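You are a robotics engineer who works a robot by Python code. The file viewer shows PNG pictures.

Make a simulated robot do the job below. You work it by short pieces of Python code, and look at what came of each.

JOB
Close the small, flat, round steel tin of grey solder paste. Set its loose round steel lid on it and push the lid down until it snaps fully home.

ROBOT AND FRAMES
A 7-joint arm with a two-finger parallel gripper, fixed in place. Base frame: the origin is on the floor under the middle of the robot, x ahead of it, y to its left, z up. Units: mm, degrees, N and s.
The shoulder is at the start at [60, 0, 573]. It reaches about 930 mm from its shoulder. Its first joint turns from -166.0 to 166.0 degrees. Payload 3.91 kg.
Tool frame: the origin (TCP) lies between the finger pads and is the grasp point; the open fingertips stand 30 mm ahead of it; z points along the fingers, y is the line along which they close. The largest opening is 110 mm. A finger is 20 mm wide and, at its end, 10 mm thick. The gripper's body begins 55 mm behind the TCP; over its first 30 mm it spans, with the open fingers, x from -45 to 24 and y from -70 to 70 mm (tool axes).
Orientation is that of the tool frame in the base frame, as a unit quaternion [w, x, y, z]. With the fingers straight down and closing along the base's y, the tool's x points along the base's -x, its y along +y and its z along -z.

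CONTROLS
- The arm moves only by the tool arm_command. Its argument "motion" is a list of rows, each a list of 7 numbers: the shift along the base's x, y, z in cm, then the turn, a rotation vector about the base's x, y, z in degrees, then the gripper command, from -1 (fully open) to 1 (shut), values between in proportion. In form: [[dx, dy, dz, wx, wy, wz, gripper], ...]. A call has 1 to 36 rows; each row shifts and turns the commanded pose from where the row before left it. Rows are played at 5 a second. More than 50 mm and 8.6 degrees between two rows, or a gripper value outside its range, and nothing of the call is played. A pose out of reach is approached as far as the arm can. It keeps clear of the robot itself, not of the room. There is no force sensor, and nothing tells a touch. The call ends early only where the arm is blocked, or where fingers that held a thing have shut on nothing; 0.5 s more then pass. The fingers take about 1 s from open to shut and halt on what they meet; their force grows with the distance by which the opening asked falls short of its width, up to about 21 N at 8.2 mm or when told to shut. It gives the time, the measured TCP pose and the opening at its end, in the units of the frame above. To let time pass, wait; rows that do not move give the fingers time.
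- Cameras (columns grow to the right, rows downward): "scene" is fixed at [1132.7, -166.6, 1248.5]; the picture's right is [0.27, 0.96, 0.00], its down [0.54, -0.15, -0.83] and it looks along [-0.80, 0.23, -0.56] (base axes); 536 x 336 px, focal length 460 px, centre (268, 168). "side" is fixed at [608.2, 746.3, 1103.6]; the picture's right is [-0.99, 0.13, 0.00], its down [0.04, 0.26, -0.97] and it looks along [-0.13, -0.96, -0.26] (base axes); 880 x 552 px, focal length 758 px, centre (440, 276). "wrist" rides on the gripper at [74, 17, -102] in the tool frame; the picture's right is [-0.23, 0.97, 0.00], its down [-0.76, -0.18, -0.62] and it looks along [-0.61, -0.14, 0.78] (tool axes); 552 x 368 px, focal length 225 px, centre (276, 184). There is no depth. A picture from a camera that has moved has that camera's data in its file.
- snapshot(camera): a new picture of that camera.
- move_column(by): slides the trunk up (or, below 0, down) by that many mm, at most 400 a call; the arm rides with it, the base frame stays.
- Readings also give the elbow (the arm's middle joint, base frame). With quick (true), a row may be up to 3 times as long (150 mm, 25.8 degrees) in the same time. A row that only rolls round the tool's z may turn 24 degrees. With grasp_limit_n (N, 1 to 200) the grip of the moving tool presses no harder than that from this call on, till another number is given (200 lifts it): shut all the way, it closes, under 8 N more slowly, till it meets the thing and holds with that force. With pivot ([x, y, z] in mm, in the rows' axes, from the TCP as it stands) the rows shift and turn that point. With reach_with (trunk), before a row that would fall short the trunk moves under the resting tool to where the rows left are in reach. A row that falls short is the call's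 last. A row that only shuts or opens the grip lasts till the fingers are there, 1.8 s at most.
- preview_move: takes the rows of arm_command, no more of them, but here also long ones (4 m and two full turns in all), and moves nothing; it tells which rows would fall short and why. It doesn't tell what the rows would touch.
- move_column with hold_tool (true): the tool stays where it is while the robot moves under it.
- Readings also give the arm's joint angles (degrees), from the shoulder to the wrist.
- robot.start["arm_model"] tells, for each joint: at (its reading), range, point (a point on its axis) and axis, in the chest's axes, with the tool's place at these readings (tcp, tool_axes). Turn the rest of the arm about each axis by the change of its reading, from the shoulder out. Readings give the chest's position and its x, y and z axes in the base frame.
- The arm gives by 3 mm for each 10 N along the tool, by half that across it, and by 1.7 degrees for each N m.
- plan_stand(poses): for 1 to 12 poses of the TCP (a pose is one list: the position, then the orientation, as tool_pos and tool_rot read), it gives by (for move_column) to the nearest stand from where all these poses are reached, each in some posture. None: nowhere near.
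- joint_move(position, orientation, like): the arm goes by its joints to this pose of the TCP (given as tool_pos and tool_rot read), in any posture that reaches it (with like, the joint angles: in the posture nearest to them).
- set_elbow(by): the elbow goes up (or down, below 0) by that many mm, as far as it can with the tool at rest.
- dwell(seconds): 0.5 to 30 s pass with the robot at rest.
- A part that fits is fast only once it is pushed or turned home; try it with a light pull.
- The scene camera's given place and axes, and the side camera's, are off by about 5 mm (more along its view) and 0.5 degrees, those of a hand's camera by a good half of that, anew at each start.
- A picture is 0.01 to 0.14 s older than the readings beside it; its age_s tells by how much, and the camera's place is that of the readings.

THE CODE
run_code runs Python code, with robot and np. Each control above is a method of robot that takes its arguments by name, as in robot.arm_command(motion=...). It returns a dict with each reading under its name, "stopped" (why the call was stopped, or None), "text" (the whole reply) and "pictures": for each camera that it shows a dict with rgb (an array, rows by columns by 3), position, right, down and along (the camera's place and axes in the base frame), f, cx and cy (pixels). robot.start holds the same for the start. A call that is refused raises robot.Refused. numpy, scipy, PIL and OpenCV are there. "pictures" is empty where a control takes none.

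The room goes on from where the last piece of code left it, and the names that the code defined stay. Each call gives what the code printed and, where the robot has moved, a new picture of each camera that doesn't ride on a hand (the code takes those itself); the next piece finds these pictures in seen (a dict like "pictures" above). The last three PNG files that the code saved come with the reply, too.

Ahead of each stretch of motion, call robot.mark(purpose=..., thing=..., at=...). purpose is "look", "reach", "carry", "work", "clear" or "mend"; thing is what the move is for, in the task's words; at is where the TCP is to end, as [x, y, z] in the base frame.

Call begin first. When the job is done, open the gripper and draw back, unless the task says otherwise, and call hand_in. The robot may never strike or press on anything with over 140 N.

Request:
begin()

```text
The code runs in /workdir/runs/start0.
t: 0.0
tool_pos: [343.1, 220.8, 918.7]
tool_rot: [0.0, 0.0, 1.0, -0.001]
grip_width: 110.0
joint angles: [-45.1, 3.5, -8.0, 61.4, 0.6, 115.0, 37.3]
elbow: [104.0, 41.1, 943.7]
trunk travel left (down, up): [-128.0, 62.0]
chest position: [-0.5, 2.3, 572.3]
chest axes: [[1.0, -0.0002, -0.0009], [0.0002, 1.0, -0.0021], [0.0009, 0.0021, 1.0]]
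at 0 s; pictures: scene, side
```

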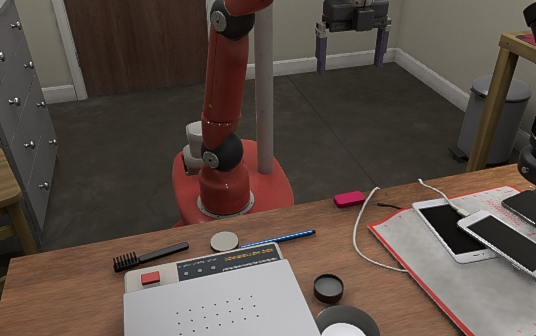

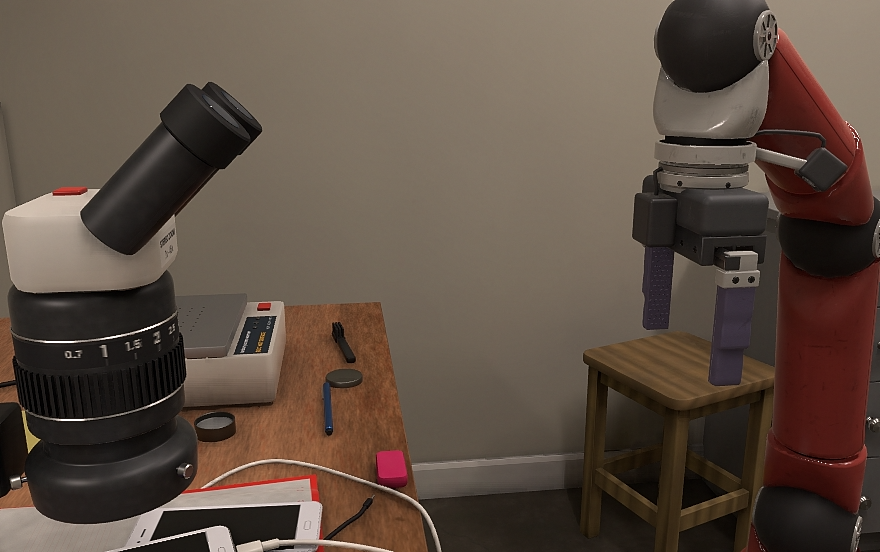

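```python
from PIL import Image
import cv2
print(robot.start.keys())
print(robot.start['arm_model'])
P=dict(robot.start['pictures'])
w=robot.snapshot(camera='wrist'); P['wrist']=w['pictures']['wrist']
for k,p in P.items(): print(k,{a:b for a,b in p.items() if a!='rgb'})
def crop(p,box,s,name):
    im=Image.fromarray(p['rgb']).crop(box); im=im.resize((im.width*s,im.height*s),Image.BICUBIC); im.save(name)
crop(P['scene'],(190,205,390,336),6,'a.png')
crop(P['side'],(170,340,400,470),5,'b.png')
crop(P['wrist'],(0,0,552,368),2,'c.png')
```

```text
dict_keys(['stopped', 'text', 't', 'tool_pos', 'tool_rot', 'grip_width', 'joint angles', 'elbow', 'trunk travel left (down, up)', 'chest position', 'chest axes', 'pictures', 'arm_model'])
{'at': [-45.07, 3.5, -7.99, 61.44, 0.57, 115.04, 37.34], 'range': [[-164.0, 164.0], [-84.0, 118.0], [-147.0, 147.0], [2.0, 147.0], [-164.0, 164.0], [-115.0, 115.0], [-172.0, 172.0]], 'point': [[59.7, -0.8, -167.2], [59.5, -1.2, 0.3], [64.3, 3.4, 112.4], [105.6, 37.1, 371.8], [172.2, 88.2, 453.3], [341.3, 217.0, 553.4], [341.4, 217.2, 483.4]], 'axis': [[0.0009, 0.0021, -1.0], [-0.708, 0.7063, 0.0009], [0.0423, 0.0412, 0.9983], [-0.6031, 0.7976, -0.0073], [0.7198, 0.5482, 0.4258], [-0.6065, 0.7951, 0.0016], [0.0012, 0.0029, -1.0]], 'slides': [False, False, False, False, False, False, False], 'tcp': [341.6, 217.6, 348.4], 'tool_axes': [[-1.0, 0.0, -0.0012], [0.0, 1.0, 0.0029], [0.0012, 0.0029, -1.0]]}
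scene {'position': array([1132.7, -166.6, 1248.5]), 'right': array([0.2736, 0.9618, 0.    ]), 'down': array([ 0.5395, -0.1535, -0.8279]), 'along': array([-0.7963,  0.2265, -0.5609]), 'f': 460.4, 'cx': 268.0, 'cy': 168.0, 'age_s': 0.085}
wrist {'position': array([ 270.1,  238.2, 1021.2]), 'right': array([ 0.2269,  0.9739, -0.0022]), 'down': array([ 0.7615, -0.176 ,  0.6238]), 'along': array([ 0.6071, -0.1432, -0.7816]), 'f': 225.3, 'cx': 276.0, 'cy': 184.0, 'age_s': 0.102}
side {'position': array([ 608.2,  746.3, 1103.6]), 'right': array([-0.9909,  0.1349,  0.    ]), 'down': array([ 0.0351,  0.2582, -0.9655]), 'along': array([-0.1302, -0.9566, -0.2606]), 'f': 758.3, 'cx': 440.0, 'cy': 276.0, 'age_s': 0.098}
at 0 s; pictures: a.png, b.png, c.png
```

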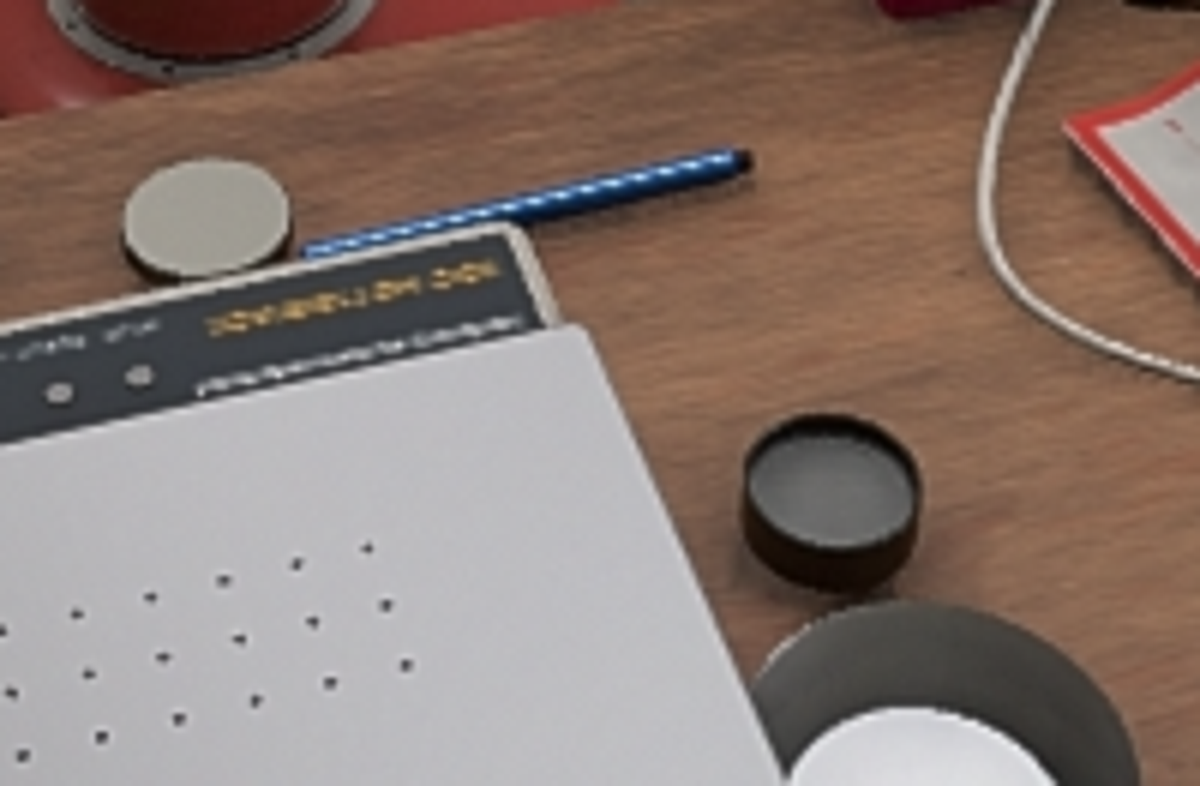

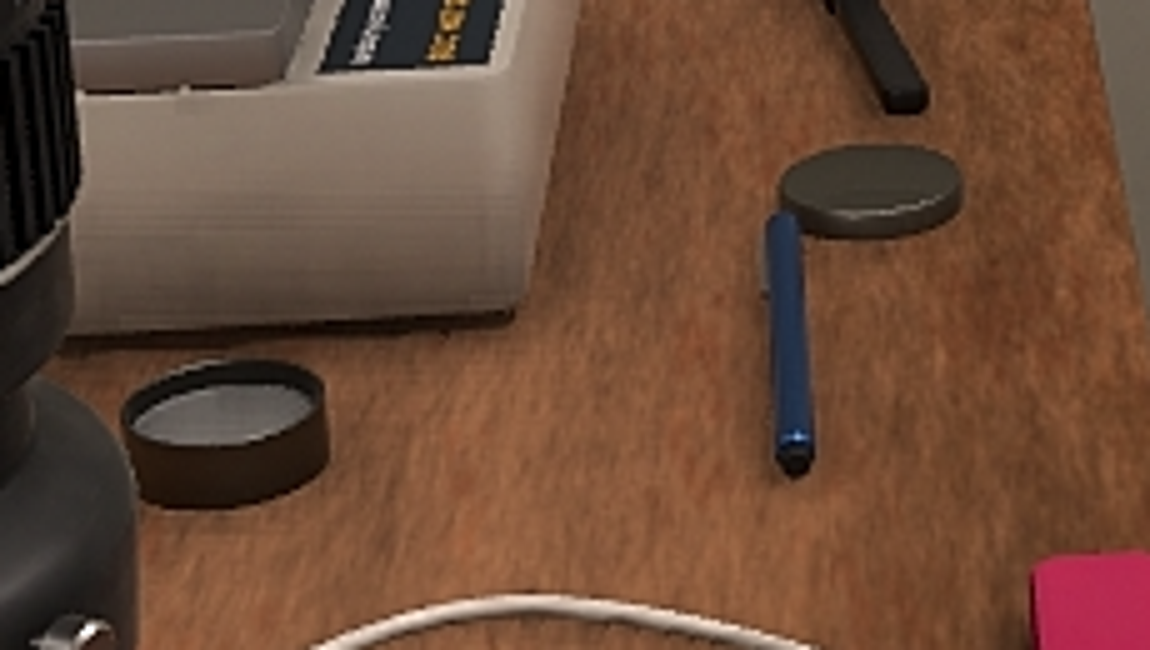

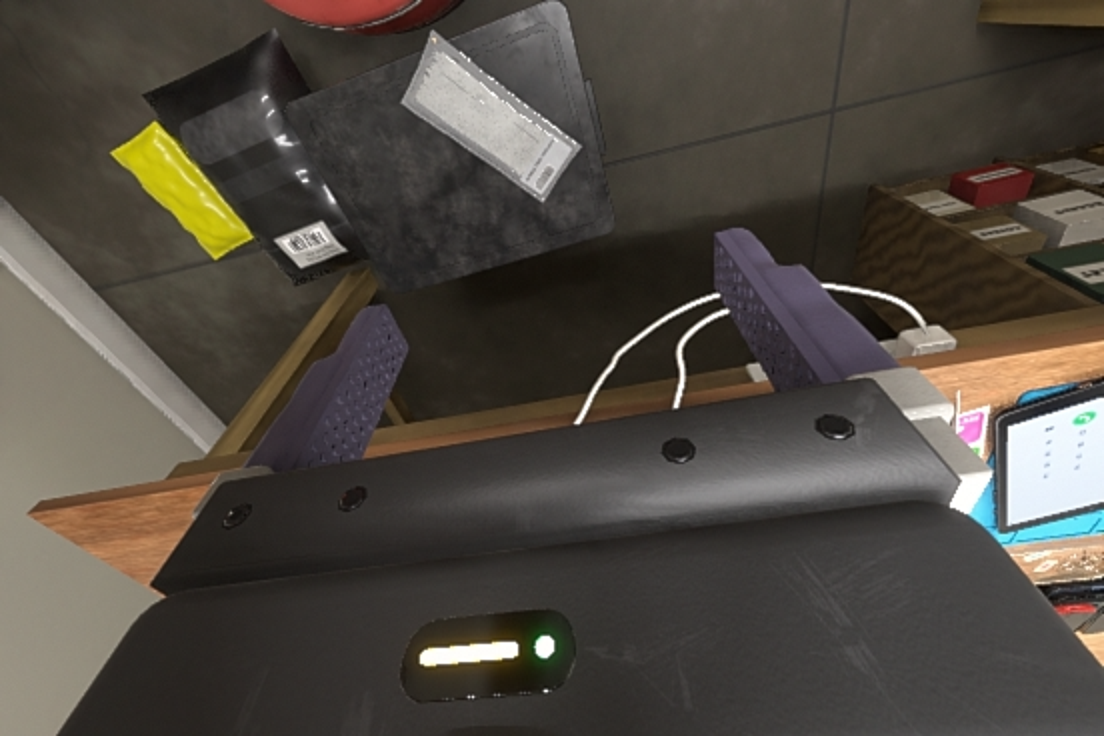

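```python
def ray(p,u,v):
    d=p['along']+p['right']*(u-p['cx'])/p['f']+p['down']*(v-p['cy'])/p['f']
    return np.array(p['position'],float),d/np.linalg.norm(d)
def tri(*obs):
    A=np.zeros((3,3));b=np.zeros(3);rs=[]
    for p,u,v in obs:
        o,d=ray(p,u,v);M=np.eye(3)-np.outer(d,d);A+=M;b+=M@o;rs.append((o,M))
    x=np.linalg.solve(A,b)
    return x.round(1),[round(float(np.linalg.norm(M@(x-o))),1) for o,M in rs]
def onz(p,u,v,z):
    o,d=ray(p,u,v);return (o+d*(z-o[2])/d[2])
def proj(p,X):
    X=np.asarray(X,float)-p['position'];z=X@p['along']
    return np.stack([p['cx']+p['f']*(X@p['right'])/z,p['cy']+p['f']*(X@p['down'])/z],-1)
S,D=P['scene'],P['side']
sa=lambda x,y:(S,190+x/6,205+y/6)
sb=lambda x,y:(D,170+x/5,340+y/5)
print('lid',tri(sa(207,217),sb(871,177)))
print('tin',tri(sa(832,481),sb(224,403)))
print('pen tip',tri(sa(750,160),sb(794,465)))
print('plate corner',tri(sa(520,222),sb(520,70)))
print('plate top corner',tri(sa(583,325),sb(280,30)))
for n,c,a,b in [('lid',tri(sa(207,217),sb(871,177))[0],(293-121)/6,(964-779)/5),('tin',tri(sa(832,481),sb(224,403))[0],(922-743)/6,(328-120)/5)]:
    print(n,a*((c-S['position'])@S['along'])/S['f'],b*((c-D['position'])@D['along'])/D['f'])
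crop(S,(0,0,536,336),2,'a.png')
crop(D,(310,355,380,400),14,'b.png')
crop(D,(180,400,250,450),14,'c.png')
```

```text
lid (array([609. , -88.2, 758.4]), [1.8, 1.8])
tin (array([739.6,  29.6, 765.5]), [2.6, 2.6])
pen tip (array([626. ,  54.1, 757.1]), [1.4, 1.4])
plate corner (array([683.6, -28.2, 810.6]), [3.4, 3.4])
plate top corner (array([731.8, -28.3, 823. ]), [2.2, 2.2])
lid 44.187823631624674 43.33521484900435
tin 40.71819282869968 41.50650834761967
at 0 s; pictures: a.png, b.png, c.png
```

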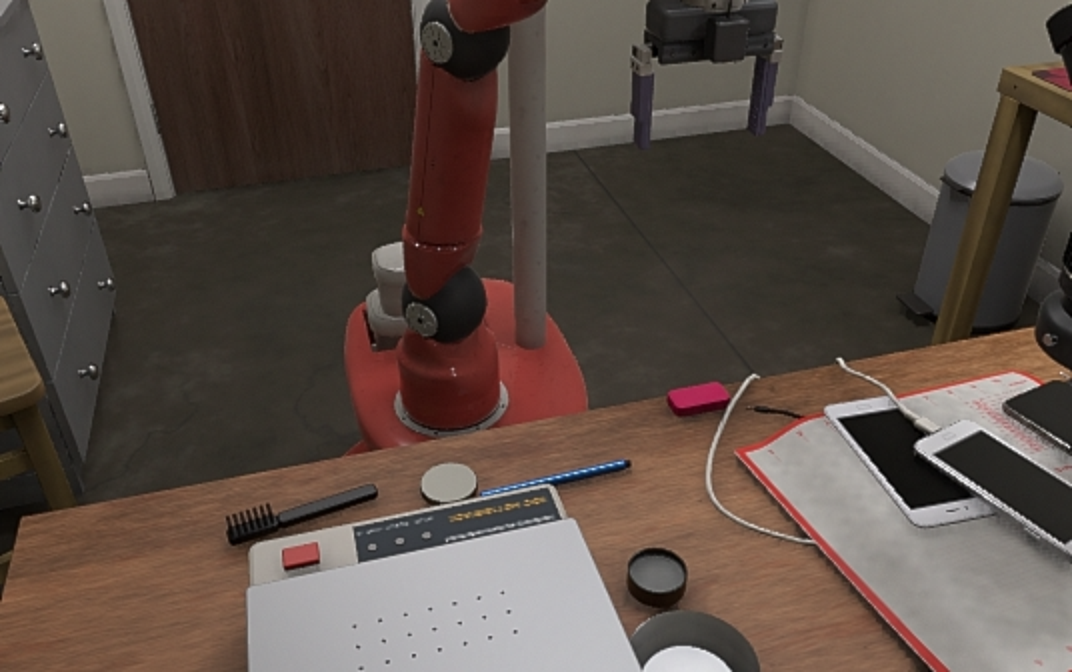

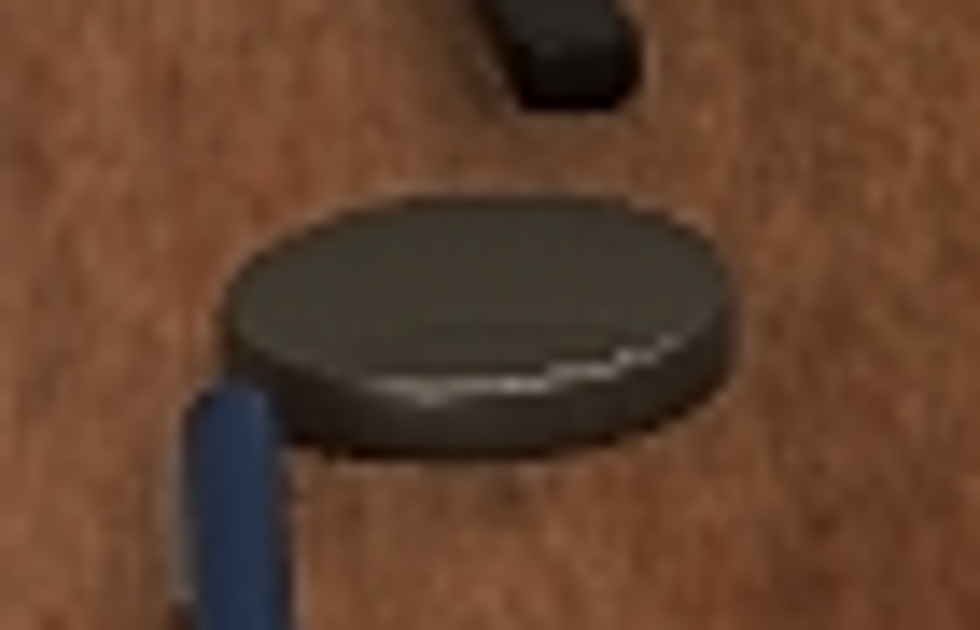

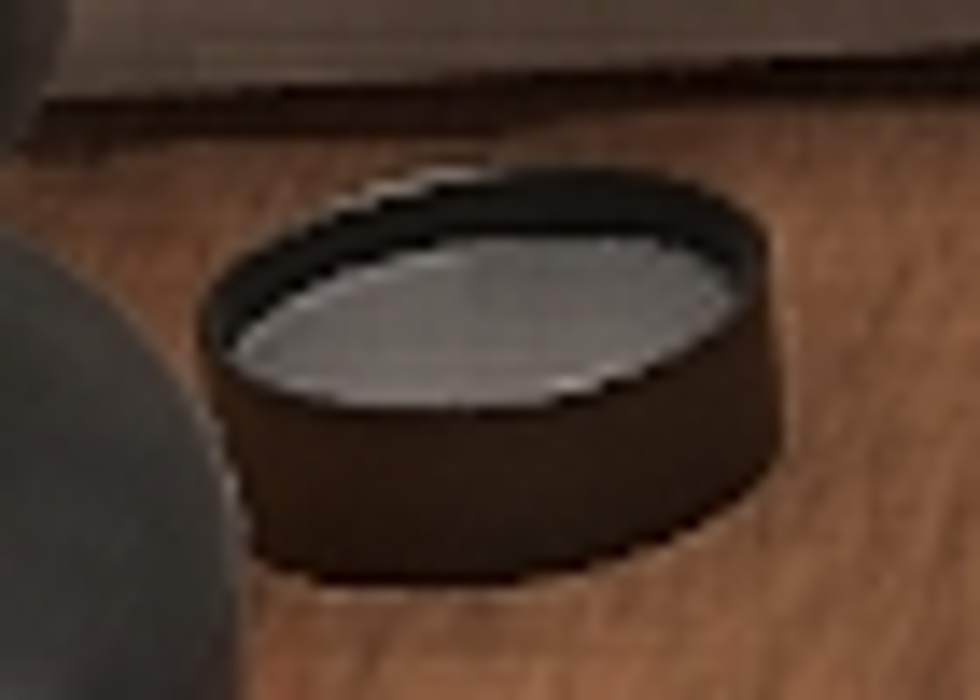

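```python
from scipy.spatial.transform import Rotation as Rot
R0=np.diag([-1.,1,-1])
def Rt(lean,yaw): return Rot.from_euler('z',yaw,degrees=True).as_matrix()@Rot.from_euler('y',-lean,degrees=True).as_matrix()@R0
def quat(R): q=Rot.from_matrix(R).as_quat(); return [float(q[3]),*map(float,q[:3])]
def Rq(q): return Rot.from_quat([*q[1:],q[0]]).as_matrix()
for lean in (0,10,13,15,17,20,25,30):
    R=Rt(lean,3)
    out=[]
    for h in (762,780,800):
        p=np.array([744,30,h])-30*R[:,2]
        try: r=robot.plan_stand(poses=[[*map(float,p),*quat(R)]]); out.append(r['text'][:110])
        except Exception as e: out.append(str(e))
    print(lean,out)
crop(D,(625,230,785,400),6,'a.png')
crop(P['wrist'],(110,100,460,250),4,'b.png')
crop(S,(305,0,405,85),10,'c.png')
print('pen end',onz(D,170+782/5,340+215/5,757),'brush end',onz(D,170+905/5,340+100/5,756))
```

```text
0 ['by: None', 'by: None', 'by: None']
10 ['by: None', 'by: None', 'by: None']
13 ['by: None', 'by: None', 'by: None']
15 ['by: None', 'by: None', 'by: None']
17 ['by: None', 'by: None', 'by: None']
20 ['by: None', 'by: None', 'by: None']
25 ['by: None', 'by: None', 'by: None']
30 ['by: None', 'by: None', 'by: None']
pen end [628.46155676 -75.0304053  757.        ] brush end [ 598.73142097 -146.29565815  756.        ]
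at 0 s; pictures: scene, side, a.png, b.png, c.png
```

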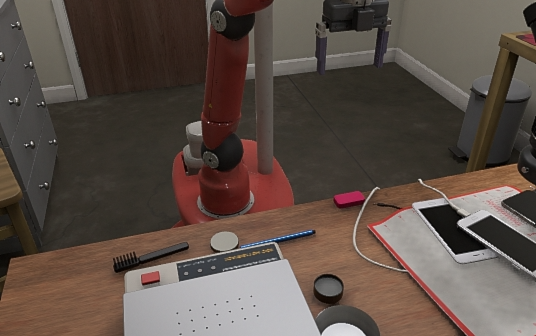

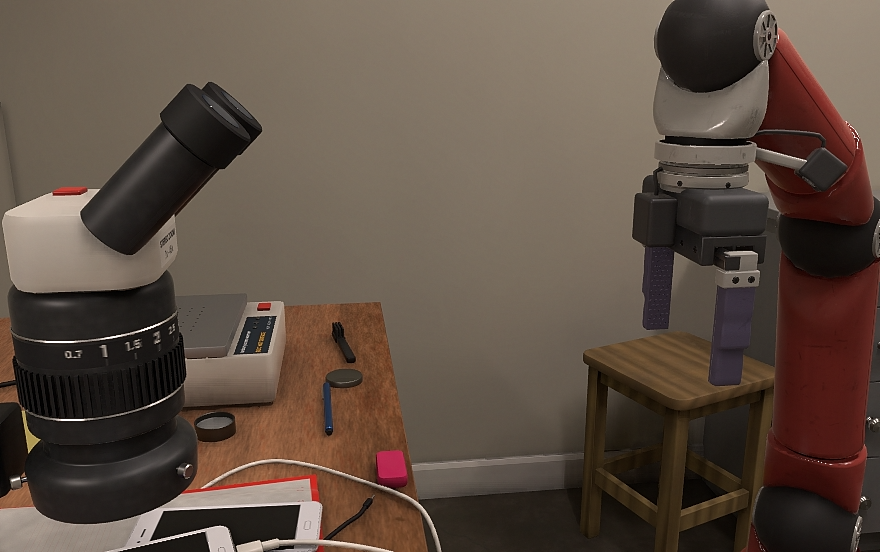

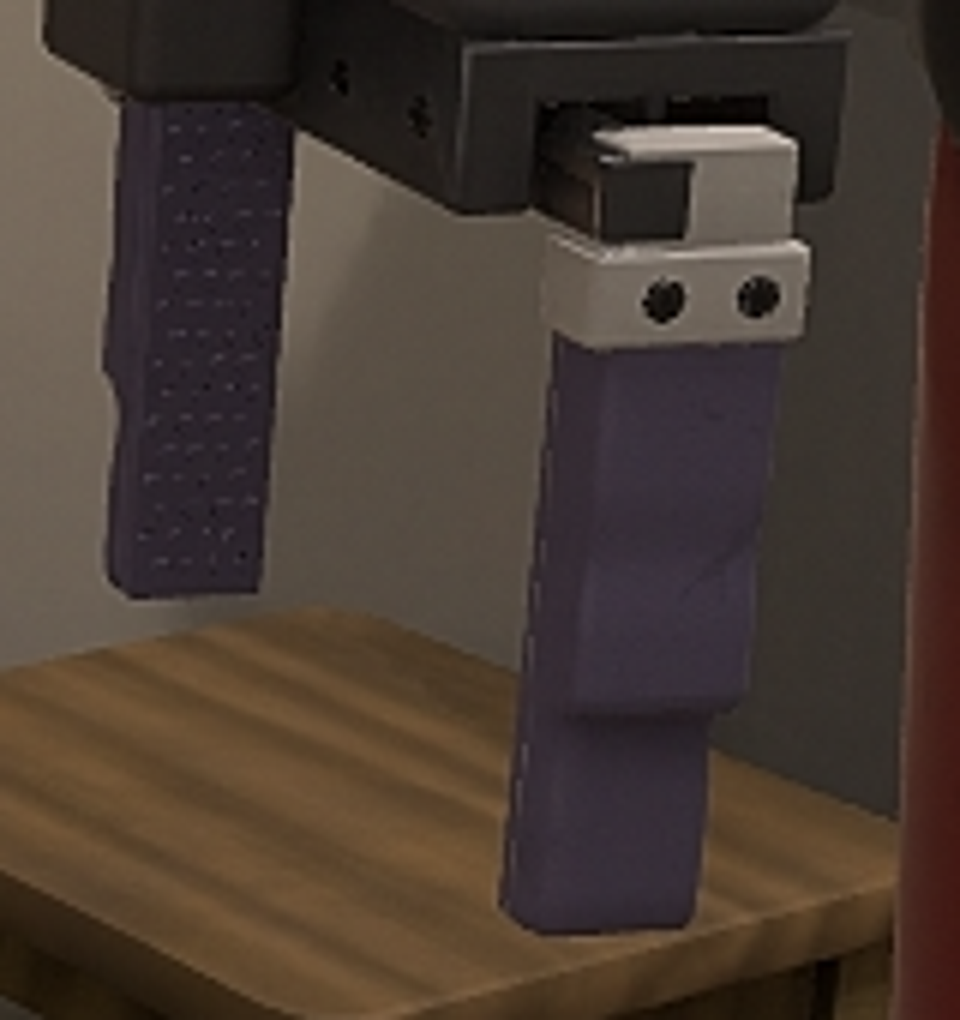

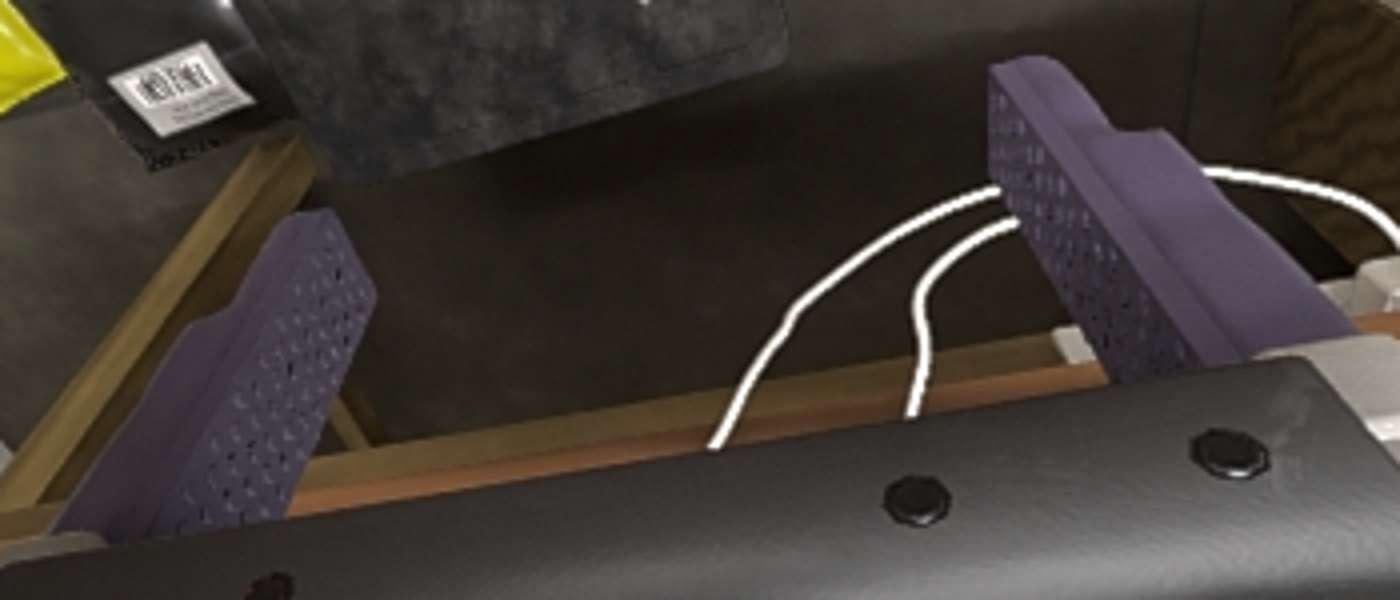

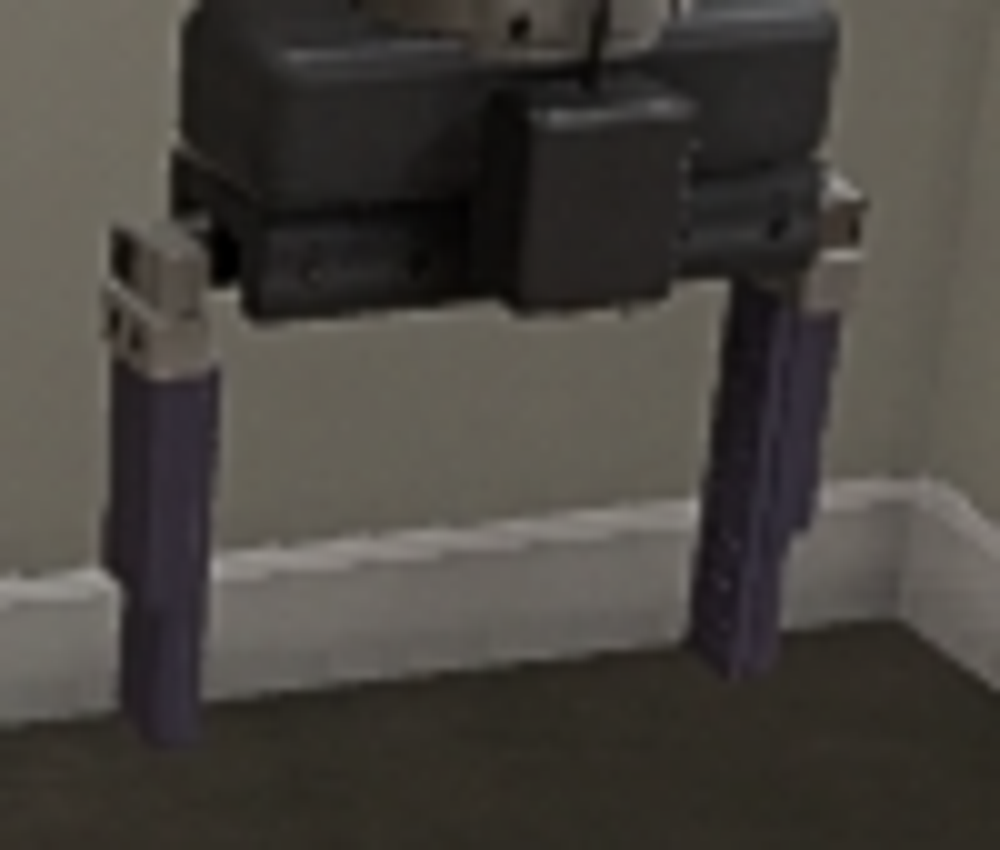

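```python
from scipy.optimize import least_squares
AM=robot.start['arm_model']
def fk(q,dz=0):
    T=np.eye(4)
    for i in range(7):
        a=np.array(AM['axis'][i]);p=np.array(AM['point'][i])
        R=Rot.from_rotvec(a/np.linalg.norm(a)*np.radians(q[i]-AM['at'][i])).as_matrix()
        M=np.eye(4);M[:3,:3]=R;M[:3,3]=p-R@p;T=T@M
    C=np.array(robot.start['chest axes']).T
    p=T[:3,:3]@np.array(AM['tcp'])+T[:3,3]
    return C@p+np.array(robot.start['chest position'])+[0,0,dz],C@T[:3,:3]@np.array(AM['tool_axes']).T
lo,hi=np.array(AM['range']).T
def ik(p,R,dz,q0=(0,50,0,35,0,80,0)):
    def f(q):
        a,b=fk(q,dz);return np.r_[a-p,300*Rot.from_matrix(b@R.T).as_rotvec(),0.001*(q[2])]
    r=least_squares(f,q0,bounds=(lo,hi));return r.x.round(1),round(float(np.linalg.norm(r.fun)),1)
p0=np.array(robot.start['tool_pos']);Rs=Rq(robot.start['tool_rot'])
for lean in (0,10,15,20,25,30,35,40,45):
    R=Rt(lean,3);p=np.array([744,30,775])-30*R[:,2]
    print(lean,ik(p,R,0),ik(p,R,62))
    r=robot.preview_move(motion=[[*((p-p0)/10),*Rot.from_matrix(R@Rs.T).as_rotvec(degrees=True),-1]])
    print('   ',r['text'])
    print('   ',robot.plan_stand(poses=[[*map(float,p),*quat(R)]])['text'])
```

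```text
0 (array([ -2.6,  50.7,  -1.6,  12.1,   1.4, 109.5,  -0.8]), 76.7) (array([ -3.3,  55. ,  -7.9,  12.1,   7.1, 108.1,  -1.4]), 49.2)
    would fall short: row 1 (row 1: joint 6 at its end (1 is at the shoulder); short by 196.0 mm and 2.0 degrees; no clear posture reaches the last pose from here; with reach_with the robot looks for a place from which the rows are in reach)
    by: None
10 (array([ -2.9,  49.8,  -4.6,  12.1,   4.2, 103.5,  -1.1]), 44.9) (array([ -3.8,  54.2, -12.5,  12.1,  11.5, 102.2,  -1.9]), 17.1)
    would fall short: row 1 (row 1: joint 6 at its end (1 is at the shoulder); short by 114.0 mm and 2.0 degrees; no clear posture reaches the last pose from here; it does with the tool turned by [2.0, -30.0, 0.0] degrees about the base axes; with reach_with the robot looks for a place from which the rows are in reach)
    by: None
15 (array([ -3.2,  49.5,  -7. ,  12.1,   6.5, 100.5,  -1.3]), 28.6) (array([ -3.5,  53.8, -10.1,  12.1,   9.4,  99.2,  -1.6]), 0.7)
    would fall short: row 1 (row 1: the arm is stretched; short by 77.0 mm and 3.0 degrees; no clear posture reaches the last pose from here; it does with the tool turned by [2.0, -30.0, 0.0] degrees about the base axes; with reach_with the robot looks for a place from which the rows are in reach)
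    by: None
20 (array([ -3.9,  49.3, -12.5,  12.1,  11.5,  97.6,  -1.9]), 12.1) (array([-2.3, 40.7,  0. , 38.5,  0.2, 80.8, -0.7]), 0.0)
    would fall short: row 1 (row 1: the arm is stretched; short by 32.0 mm and 1.0 degrees; the last pose is in reach with the trunk moved by 50.0 mm; with reach_with the robot looks for a place from which the rows are in reach)
    by: None
25 (array([-2.3, 42.1,  0. , 26.2,  0.3, 86.7, -0.6]), 0.0) (array([-2.3, 34.9,  0. , 50.1,  0.3, 70. , -0.7]), 0.0)
    every row is in reach
    by: None
30 (array([-2.3, 33.9,  0. , 42.8,  0.4, 73.3, -0.7]), 0.0) (array([-2.3, 30.5,  0. , 59.1,  0.4, 60.4, -0.8]), 0.0)
    every row is in reach
    by: None
35 (array([-2.3, 28.8,  0. , 53.3,  0.5, 62.9, -0.8]), 0.0) (array([-2.3, 26.9,  0. , 66.6,  0.5, 51.4, -0.9]), 0.0)
    every row is in reach
    by: 0.0
40 (array([-2.3, 24.8,  0. , 61.7,  0.6, 53.4, -0.9]), 0.0) (array([-2.3, 24. ,  0. , 73.3,  0.7, 42.7, -1.1]), 0.0)
    every row is in reach
    by: 0.0
45 (array([-2.2, 21.6,  0. , 68.9,  0.8, 44.4, -1.1]), 0.0) (array([-2.2, 21.5,  0. , 79.3,  1. , 34.2, -1.4]), 0.0)
    every row is in reach
    by: 0.0
at 0 s; pictures: scene, side
```

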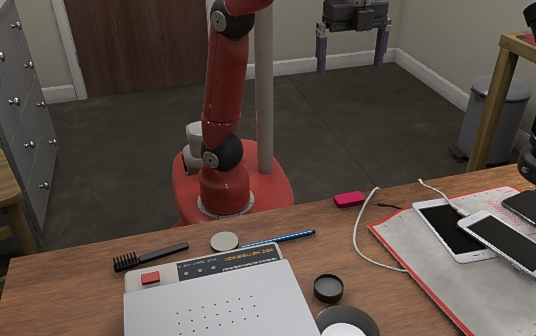

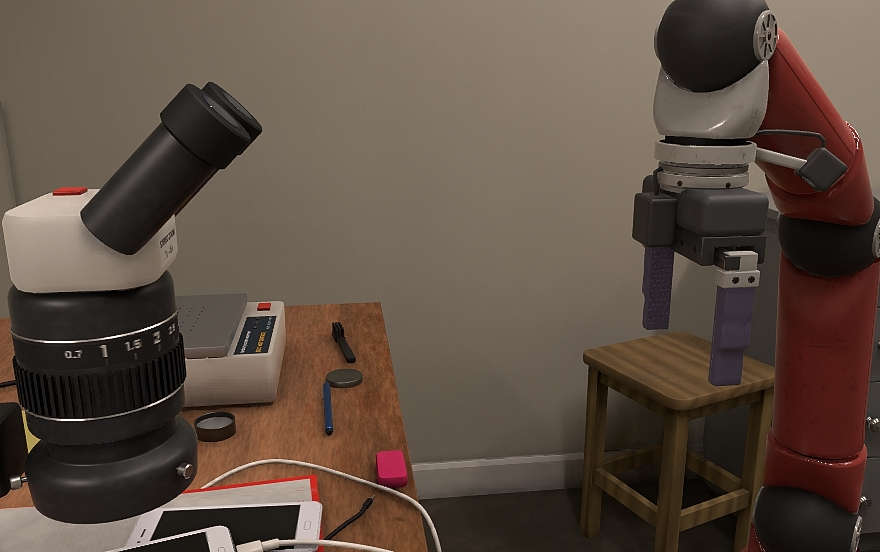

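```python
LOG=[]
def g_of(w): return float(1-2*w/110)
state={'p':p0.copy(),'R':Rs.copy(),'g':-1.0}
def rows_to(p,R,g,n,ease=True):
    s=np.linspace(0,1,n+1)
    if ease: s=0.35*s+0.65*(3*s**2-2*s**3)
    dp=np.array(p)-state['p'];rv=Rot.from_matrix(R@state['R'].T).as_rotvec(degrees=True)
    return [[*map(float,dp*(b-a)/10),*map(float,rv*(b-a)),float(np.clip(state['g']+(g-state['g'])*b,-1,1))] for a,b in zip(s[:-1],s[1:])]
def play(rows,**k):
    r=robot.arm_command(motion=rows,**k)
    for w in rows:
        state['p']=state['p']+10*np.array(w[:3]);state['R']=Rot.from_rotvec(w[3:6],degrees=True).as_matrix()@state['R'];state['g']=w[6]
    print(r['text']);print('cmd',state['p'].round(2),'err',(np.array(r['tool_pos'])-state['p']).round(2),Rot.from_matrix(Rq(r['tool_rot'])@state['R'].T).as_rotvec(degrees=True).round(2))
    return r
def shots(r):
    e={'r':r,'p':np.array(r['tool_pos']),'R':Rq(r['tool_rot']),'w':r['grip_width']}
    for c in ('scene','side','wrist'): e[c]=robot.snapshot(camera=c)['pictures'][c]
    LOG.append(e);return e
LOG.append({'r':robot.start,'p':p0,'R':Rs,'w':110.0,**P})
Rg=Rt(20,15)
ph=np.array([609,-88,800])-Rg@np.array([5.5,0,30])
robot.mark(purpose='reach',thing='steel lid',at=[float(v) for v in ph])
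r=robot.move_column(by=55,hold_tool=True);print(r['text'])
state['p']=np.array(r['tool_pos']);state['R']=Rq(r['tool_rot'])
rows=rows_to(ph,Rg,g_of(60),13)
pv=robot.preview_move(motion=rows)['text'];print(pv)
if 'every row' in pv:
    e=shots(play(rows))
    crop(e['wrist'],(0,0,552,368),2,'a.png')
```

```text
t: 1.5
tool_pos: [342.7, 221.0, 918.5]
tool_rot: [0.0, 0.0, 1.0, -0.001]
grip_width: 110.0
joint angles: [-46.4, -0.9, -8.3, 76.5, -0.1, 104.4, 38.1]
elbow: [83.8, 19.0, 1002.2]
trunk travel left (down, up): [-183.0, 7.0]
chest position: [-1.0, 1.3, 626.3]
chest axes: [[1.0, 0.0, -0.0008], [0.0, 1.0, -0.002], [0.0008, 0.002, 1.0]]
every row is in reach
t: 5.2
tool_pos: [602.6, -90.5, 830.8]
tool_rot: [0.169, -0.128, 0.977, 0.023]
grip_width: 58.8
joint angles: [-8.3, 18.1, -29.8, 71.7, 20.5, 76.3, -36.0]
elbow: [209.2, 4.4, 971.1]
joints allow a turn about the tool's z of: [220.0, -140.0]
trunk travel left (down, up): [-183.0, 7.0]
chest position: [0.9, 1.2, 628.0]
chest axes: [[1.0, 0.0, -0.0021], [0.0, 1.0, -0.0007], [0.0021, 0.0007, 1.0]]
cmd [604.08 -89.32 830.07] err [-1.48 -1.18  0.73] [-0.    0.37 -0.06]
at 5 s; pictures: scene, side, a.png
```

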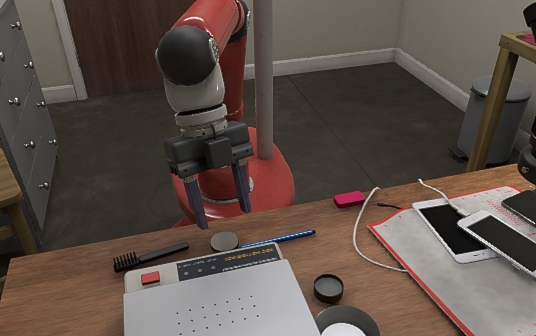

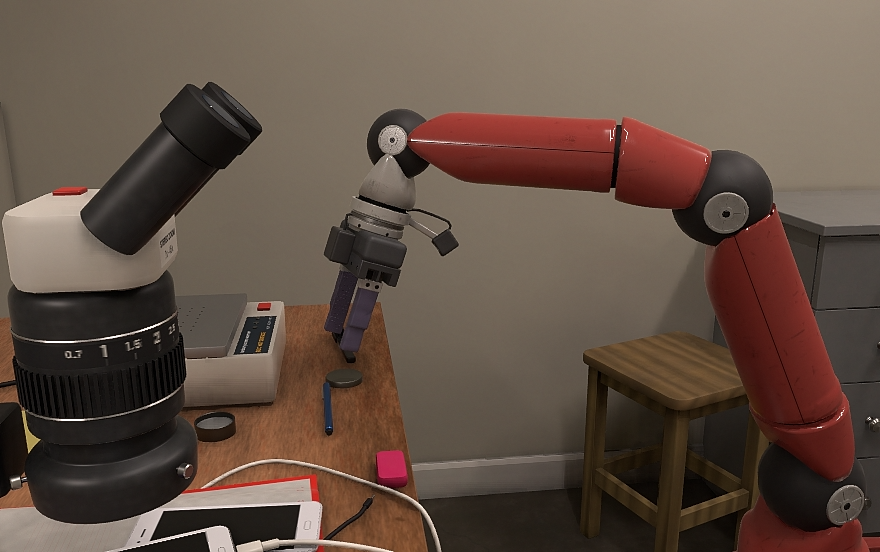

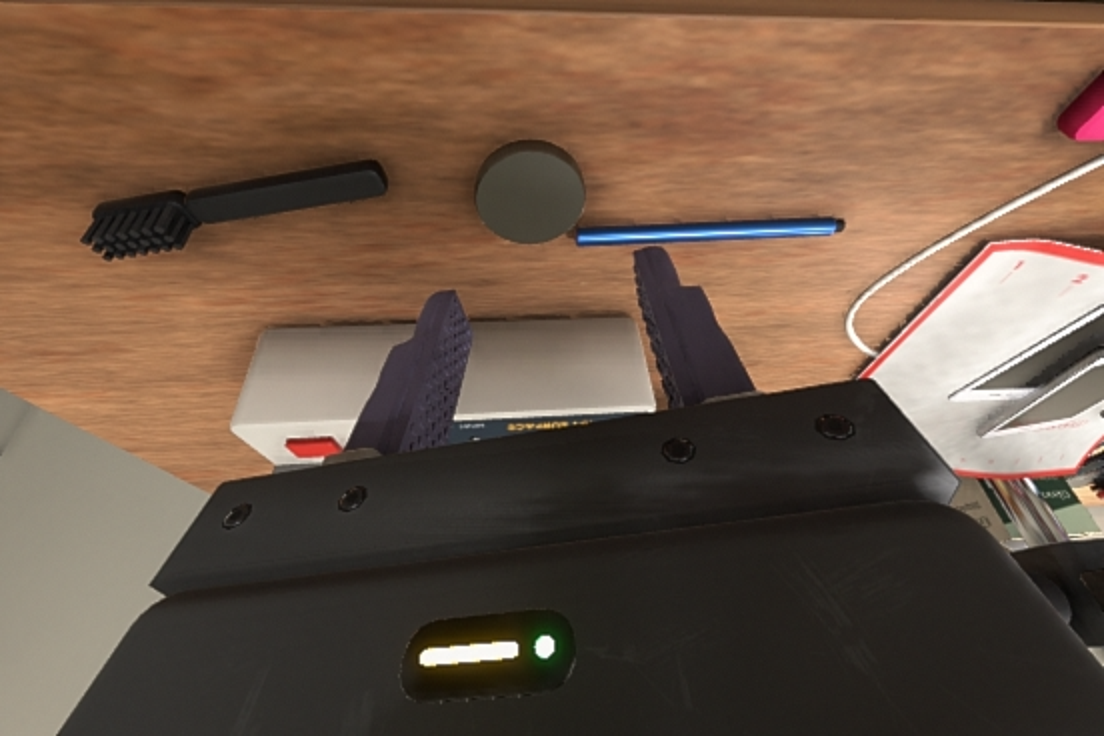

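```python
from PIL import ImageDraw
def avg(c,n=6):
    ps=[robot.snapshot(camera=c)['pictures'][c] for _ in range(n)]
    p=dict(ps[0]);p['rgb']=np.mean([q['rgb'].astype(float) for q in ps],0).round().astype(np.uint8);return p
def fingers(e):
    L=[]
    for s in (1,-1):
        a,b=s*e['w']/2,s*(e['w']/2+10)
        L.append([[10,a,30],[10,b,30],[-10,b,30],[-10,a,30],[10,a,30]])
        for x in (10,-10):
            for y in (a,b): L.append([[x,y,30],[x,y,10]])
    return [np.array(l)@e['R'].T+e['p'] for l in L]
def circ(c,r,n=72):
    t=np.linspace(0,2*np.pi,n+1);return np.array(c)+r*np.c_[np.cos(t),np.sin(t),0*t]
def over(p,box,s,name,lines=(),gam=1.0):
    a=(255*(p['rgb']/255.)**gam).astype(np.uint8)
    im=Image.fromarray(a).crop(box); im=im.resize((im.width*s,im.height*s),Image.BICUBIC);d=ImageDraw.Draw(im)
    for l in lines:
        uv=(proj(p,l)-box[:2])*s;d.line([tuple(x) for x in uv],fill=(0,255,0),width=1)
    im.save(name)
L=fingers(e)+[circ([609,-88.2,758.4],21.7),circ([609,-88.2,751.4],21.7)]
over(e['wrist'],(195,60,365,190),7,'a.png',L,.7)
over(e['side'],(310,295,390,400),10,'b.png',L,.7)
over(e['scene'],(185,185,270,260),12,'c.png',L,.7)
print({a:b for a,b in e['wrist'].items() if a!='rgb'})
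```

```text
{'position': array([ 498.4, -100.8,  901.6]), 'right': array([-0.047 ,  0.9958,  0.0774]), 'down': array([ 0.5352, -0.0404,  0.8437]), 'along': array([ 0.8434,  0.0811, -0.5312]), 'f': 225.3, 'cx': 276.0, 'cy': 184.0, 'age_s': 0.084}
at 5 s; pictures: a.png, b.png, c.png
```

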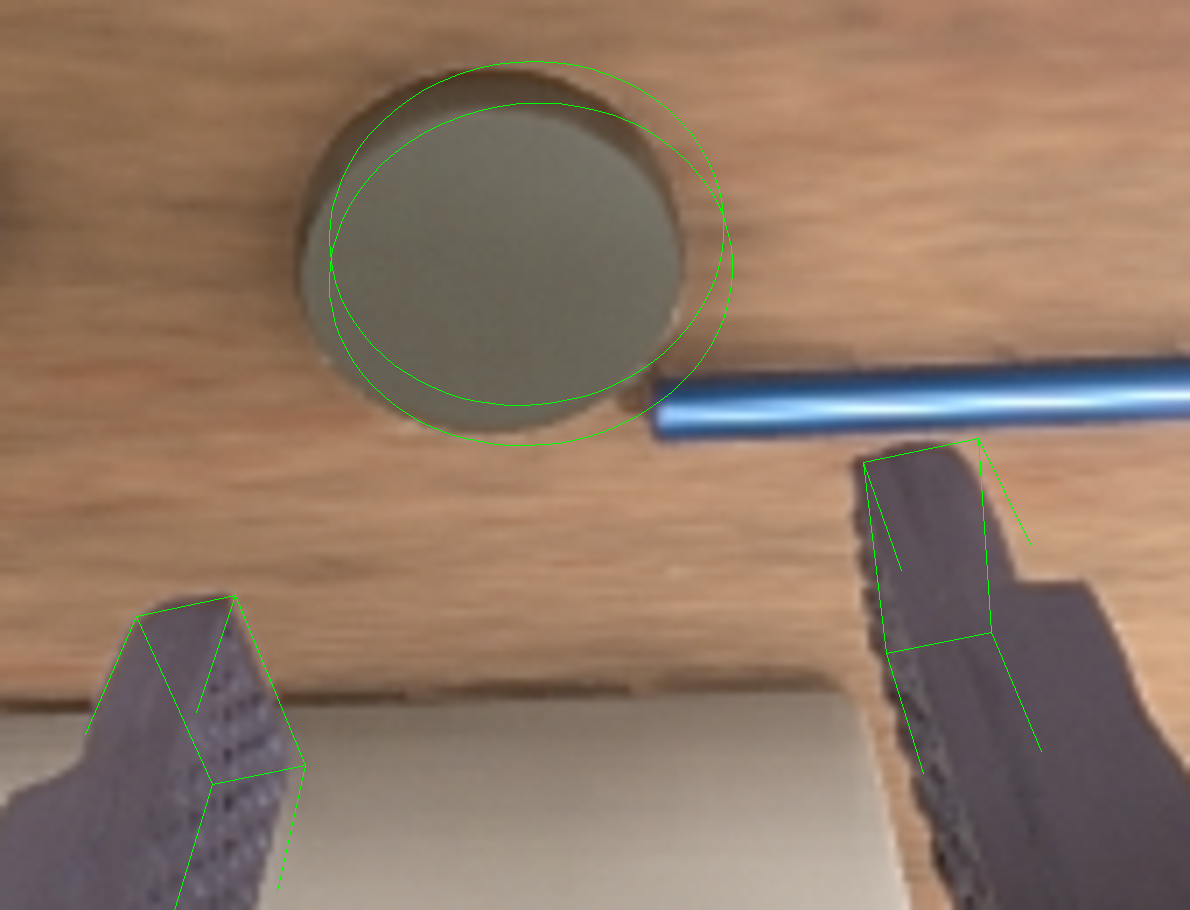

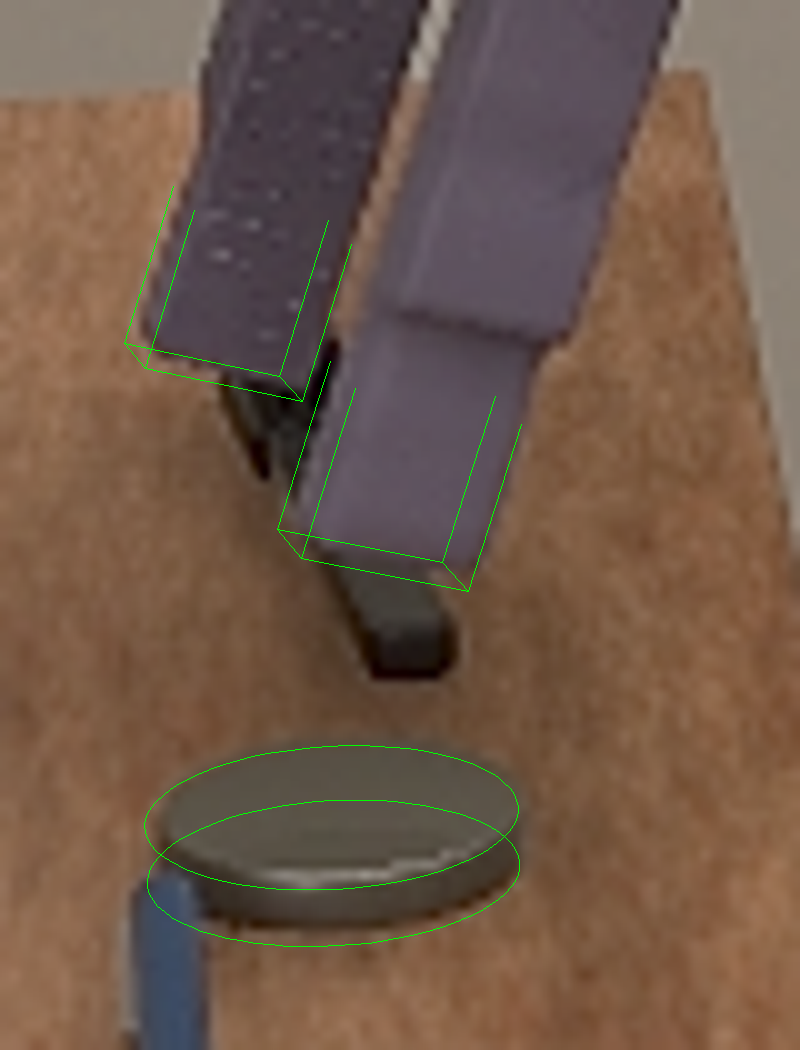

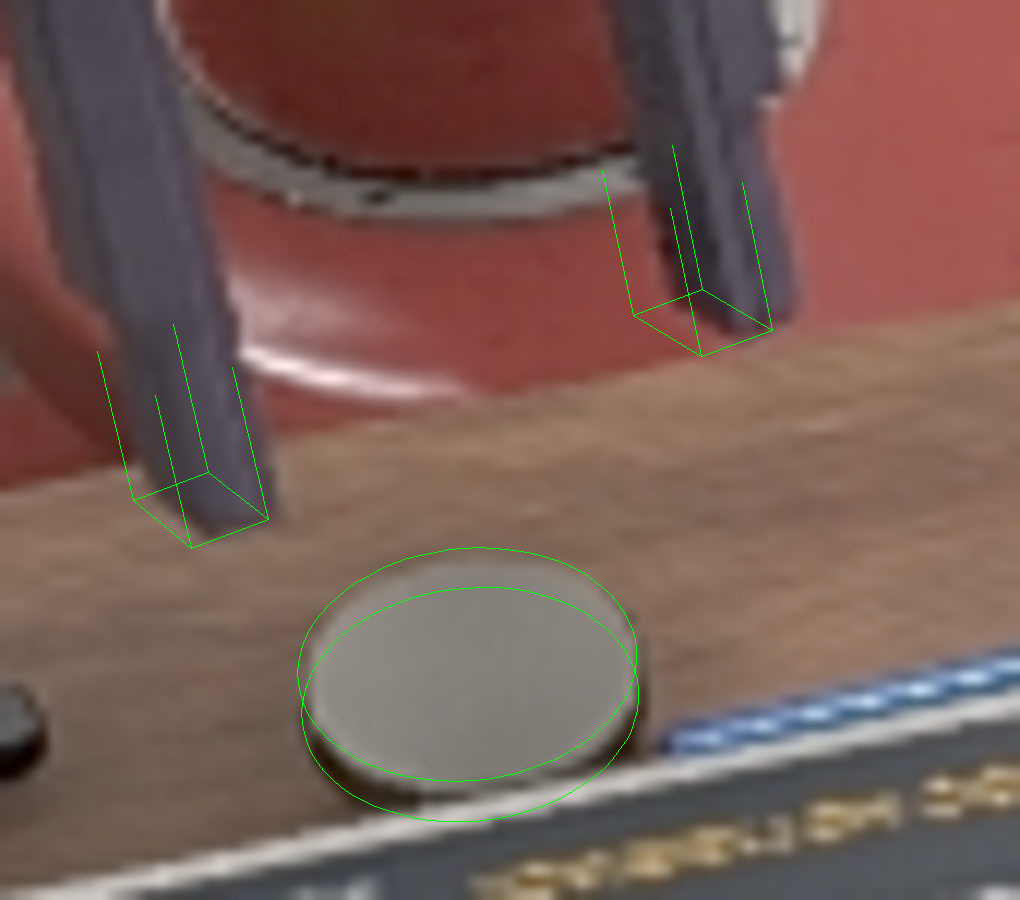

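```python
from scipy.ndimage import map_coordinates, gaussian_filter1d
from scipy.spatial import ConvexHull
for c in ('scene','side','wrist'): e[c]=avg(c)
# parameters
V={}
PRI={}
for c,sp,sr in (('scene',5,.5),('side',5,.5),('wrist',3,.3)):
    for i in range(3):
        V[f'{c}t{i}']=0.;PRI[f'{c}t{i}']=(0,sp*(1.3 if i==2 else .7))
        V[f'{c}r{i}']=0.;PRI[f'{c}r{i}']=(0,sr*.7)
V.update(zt=751.,lx=609.,ly=-92.,lr=21.,lh=6.5,tx=740.,ty=26.,tr=20.,th=14.)
def cam(e,c,V):
    p=dict(e[c]);A=np.c_[p['right'],p['down'],p['along']]
    p['position']=p['position']+A@np.array([V[f'{c}t{i}'] for i in range(3)])
    A=A@Rot.from_rotvec([V[f'{c}r{i}'] for i in range(3)],degrees=True).as_matrix()
    p['right'],p['down'],p['along']=A.T;return p
def m_lid(V,e): return [circ([V['lx'],V['ly'],V['zt']+h],V['lr']) for h in (0,V['lh'])]
def m_tin(V,e): return [circ([V['tx'],V['ty'],V['zt']+h],V['tr']) for h in (0,V['th'])]
def edges(e,c,m,V,rng=2.5,keep=None,n=60):
    p=cam(e,c,V);uv=proj(p,np.vstack(m(V,e)));H=uv[ConvexHull(uv).vertices];H=np.vstack([H,H[:1]])
    s=np.r_[0,np.cumsum(np.linalg.norm(np.diff(H,axis=0),axis=1))];out=[]
    img=p['rgb'].astype(float);t=np.arange(-rng-1,rng+1.01,.1);ctr=H.mean(0)
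    at=lambda a:np.array([np.interp(a%s[-1],s,H[:,k]) for k in (0,1)])
    for a in np.linspace(0,s[-1],n,endpoint=False):
        q=at(a);tg=at(a+1)-at(a-1);nn=np.array([tg[1],-tg[0]]);nn/=np.linalg.norm(nn)
        if nn@(q-ctr)<0: nn=-nn
        if keep and not keep(q,nn): continue
        pts=q+t[:,None]*nn
        pr=np.stack([map_coordinates(img[...,k],[pts[:,1]-.5,pts[:,0]-.5],order=1) for k in range(3)],1)
        g=np.linalg.norm(gaussian_filter1d(pr,5,axis=0,order=1),axis=1)*10;g[:10]=0;g[-10:]=0
        i=g.argmax()
        if g[i]>10 and 10<i<len(t)-11: out.append([*pts[i],*nn])
    return np.array(out)
# finger corner picks: (log index, camera, tool x, side, extra y, u, v, sigma)
FP=[(1,'wrist',10,-1,0,195+231/7,60+594/7,.5),(1,'wrist',-10,-1,0,195+294/7,60+757/7,.8),(1,'wrist',10,1,0,195+852/7,60+459/7,.5),
(0,'wrist',10,-1,0,110+331/4,100+208/4,.5),(0,'wrist',-10,-1,0,110+379/4,100+293/4,.8),(0,'wrist',10,1,0,110+989/4,100+67/4,.5),
(1,'side',10,-1,0,310+30.8,295+39.0,.6),(1,'side',-10,-1,0,310+15.5,295+35.8,.5),(1,'side',10,1,10,310+47.5,295+58.0,.6),(1,'side',-10,1,0,310+29.0,295+52.0,.6),
(0,'side',10,-1,0,625+261/6,230+594/6,.6),(0,'side',-10,1,0,625+499/6,230+908/6,.8),(0,'side',10,1,10,625+698/6,230+932/6,1),
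(1,'scene',-10,-1,0,185+288/12,185+511/12,.5),(1,'scene',-10,-1,10,185+214/12,185+539/12,.5),(1,'scene',-10,1,0,185+735/12,185+340/12,.5),(1,'scene',-10,1,10,185+802/12,185+317/12,.5),
(0,'scene',-10,-1,0,305+20.0,74.5,.6),(0,'scene',-10,1,0,305+73.0,68.5,.6)]
OBS=[(1,'wrist',m_lid,lambda q,n:not(q[0]>280 and q[1]>108)),(1,'side',m_lid,lambda q,n:not(q[0]<332 and q[1]>380)),(0,'scene',m_lid,lambda q,n:q[1]<249.5),
(1,'side',m_tin,lambda q,n:not(q[0]<199 and q[1]>428)),(1,'scene',m_tin,lambda q,n:q[1]<302)]
def solve(V,OBS,rngs=(4,2.5,1.8)):
    ks=list(V)
    for rng in rngs:
        E=[edges(LOG[i],c,m,V,rng,k) for i,c,m,k in OBS]
        def f(x,split=False):
            W=dict(zip(ks,x));res=[np.array([(W[k]-a)/s for k,(a,s) in PRI.items()])]
            res.append(np.concatenate([(proj(cam(LOG[i],c,W),LOG[i]['p']+LOG[i]['R']@[tx,sd*(LOG[i]['w']/2+ex),30])-[u,v])/sg for i,c,tx,sd,ex,u,v,sg in FP]))
            for (i,c,m,k),ed in zip(OBS,E):
                uv=proj(cam(LOG[i],c,W),np.vstack(m(W,LOG[i])))
                res.append(((ed[:,:2]*ed[:,2:]).sum(1)-(uv@ed[:,2:].T).max(0))/.5)
            return res if split else np.concatenate(res)
        r=least_squares(f,[V[k] for k in ks],loss='soft_l1');V=dict(zip(ks,r.x))
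    sd=np.sqrt(np.diag(np.linalg.pinv(r.jac.T@r.jac)))
    print(', '.join(f'{k}={V[k]:.2f}±{s:.2f}' for k,s in zip(ks,sd)))
    print([(len(a),round(float(np.sqrt((a**2).mean())),2)) for a in f(r.x,True)])
    return V
V.update(scener1=-.25,scener0=-.15,sider1=-.07,sider0=-.08)
V=solve(V,OBS)
L=fingers(e)+m_lid(V,e)+m_tin(V,e)
over(cam(e,'wrist',V),(195,60,365,190),7,'a.png',L,.7)
over(cam(e,'side',V),(185,310,390,450),6,'b.png',L,.7)
over(cam(e,'scene',V),(185,195,355,310),7,'c.png',L,.7)
```

```text
scenet0=-1.14±2.42, scener0=-0.24±0.18, scenet1=0.39±2.36, scener1=-0.25±0.19, scenet2=13.33±1.86, scener2=0.37±0.14, sidet0=-1.01±2.32, sider0=0.11±0.09, sidet1=3.22±1.28, sider1=0.00±0.16, sidet2=-0.08±1.63, sider2=0.06±0.10, wristt0=0.82±0.62, wristr0=-0.04±0.20, wristt1=0.33±0.59, wristr1=0.06±0.21, wristt2=-1.88±0.59, wristr2=-0.02±0.18, zt=749.68±0.31, lx=609.19±0.28, ly=-91.33±0.22, lr=20.79±0.13, lh=7.39±0.31, tx=739.41±0.51, ty=24.80±0.65, tr=19.73±0.13, th=13.64±0.26
[(18, 0.67), (38, 0.66), (53, 0.81), (38, 0.67), (40, 1.08), (53, 0.49), (49, 0.66)]
at 5 s; pictures: a.png, b.png, c.png
```

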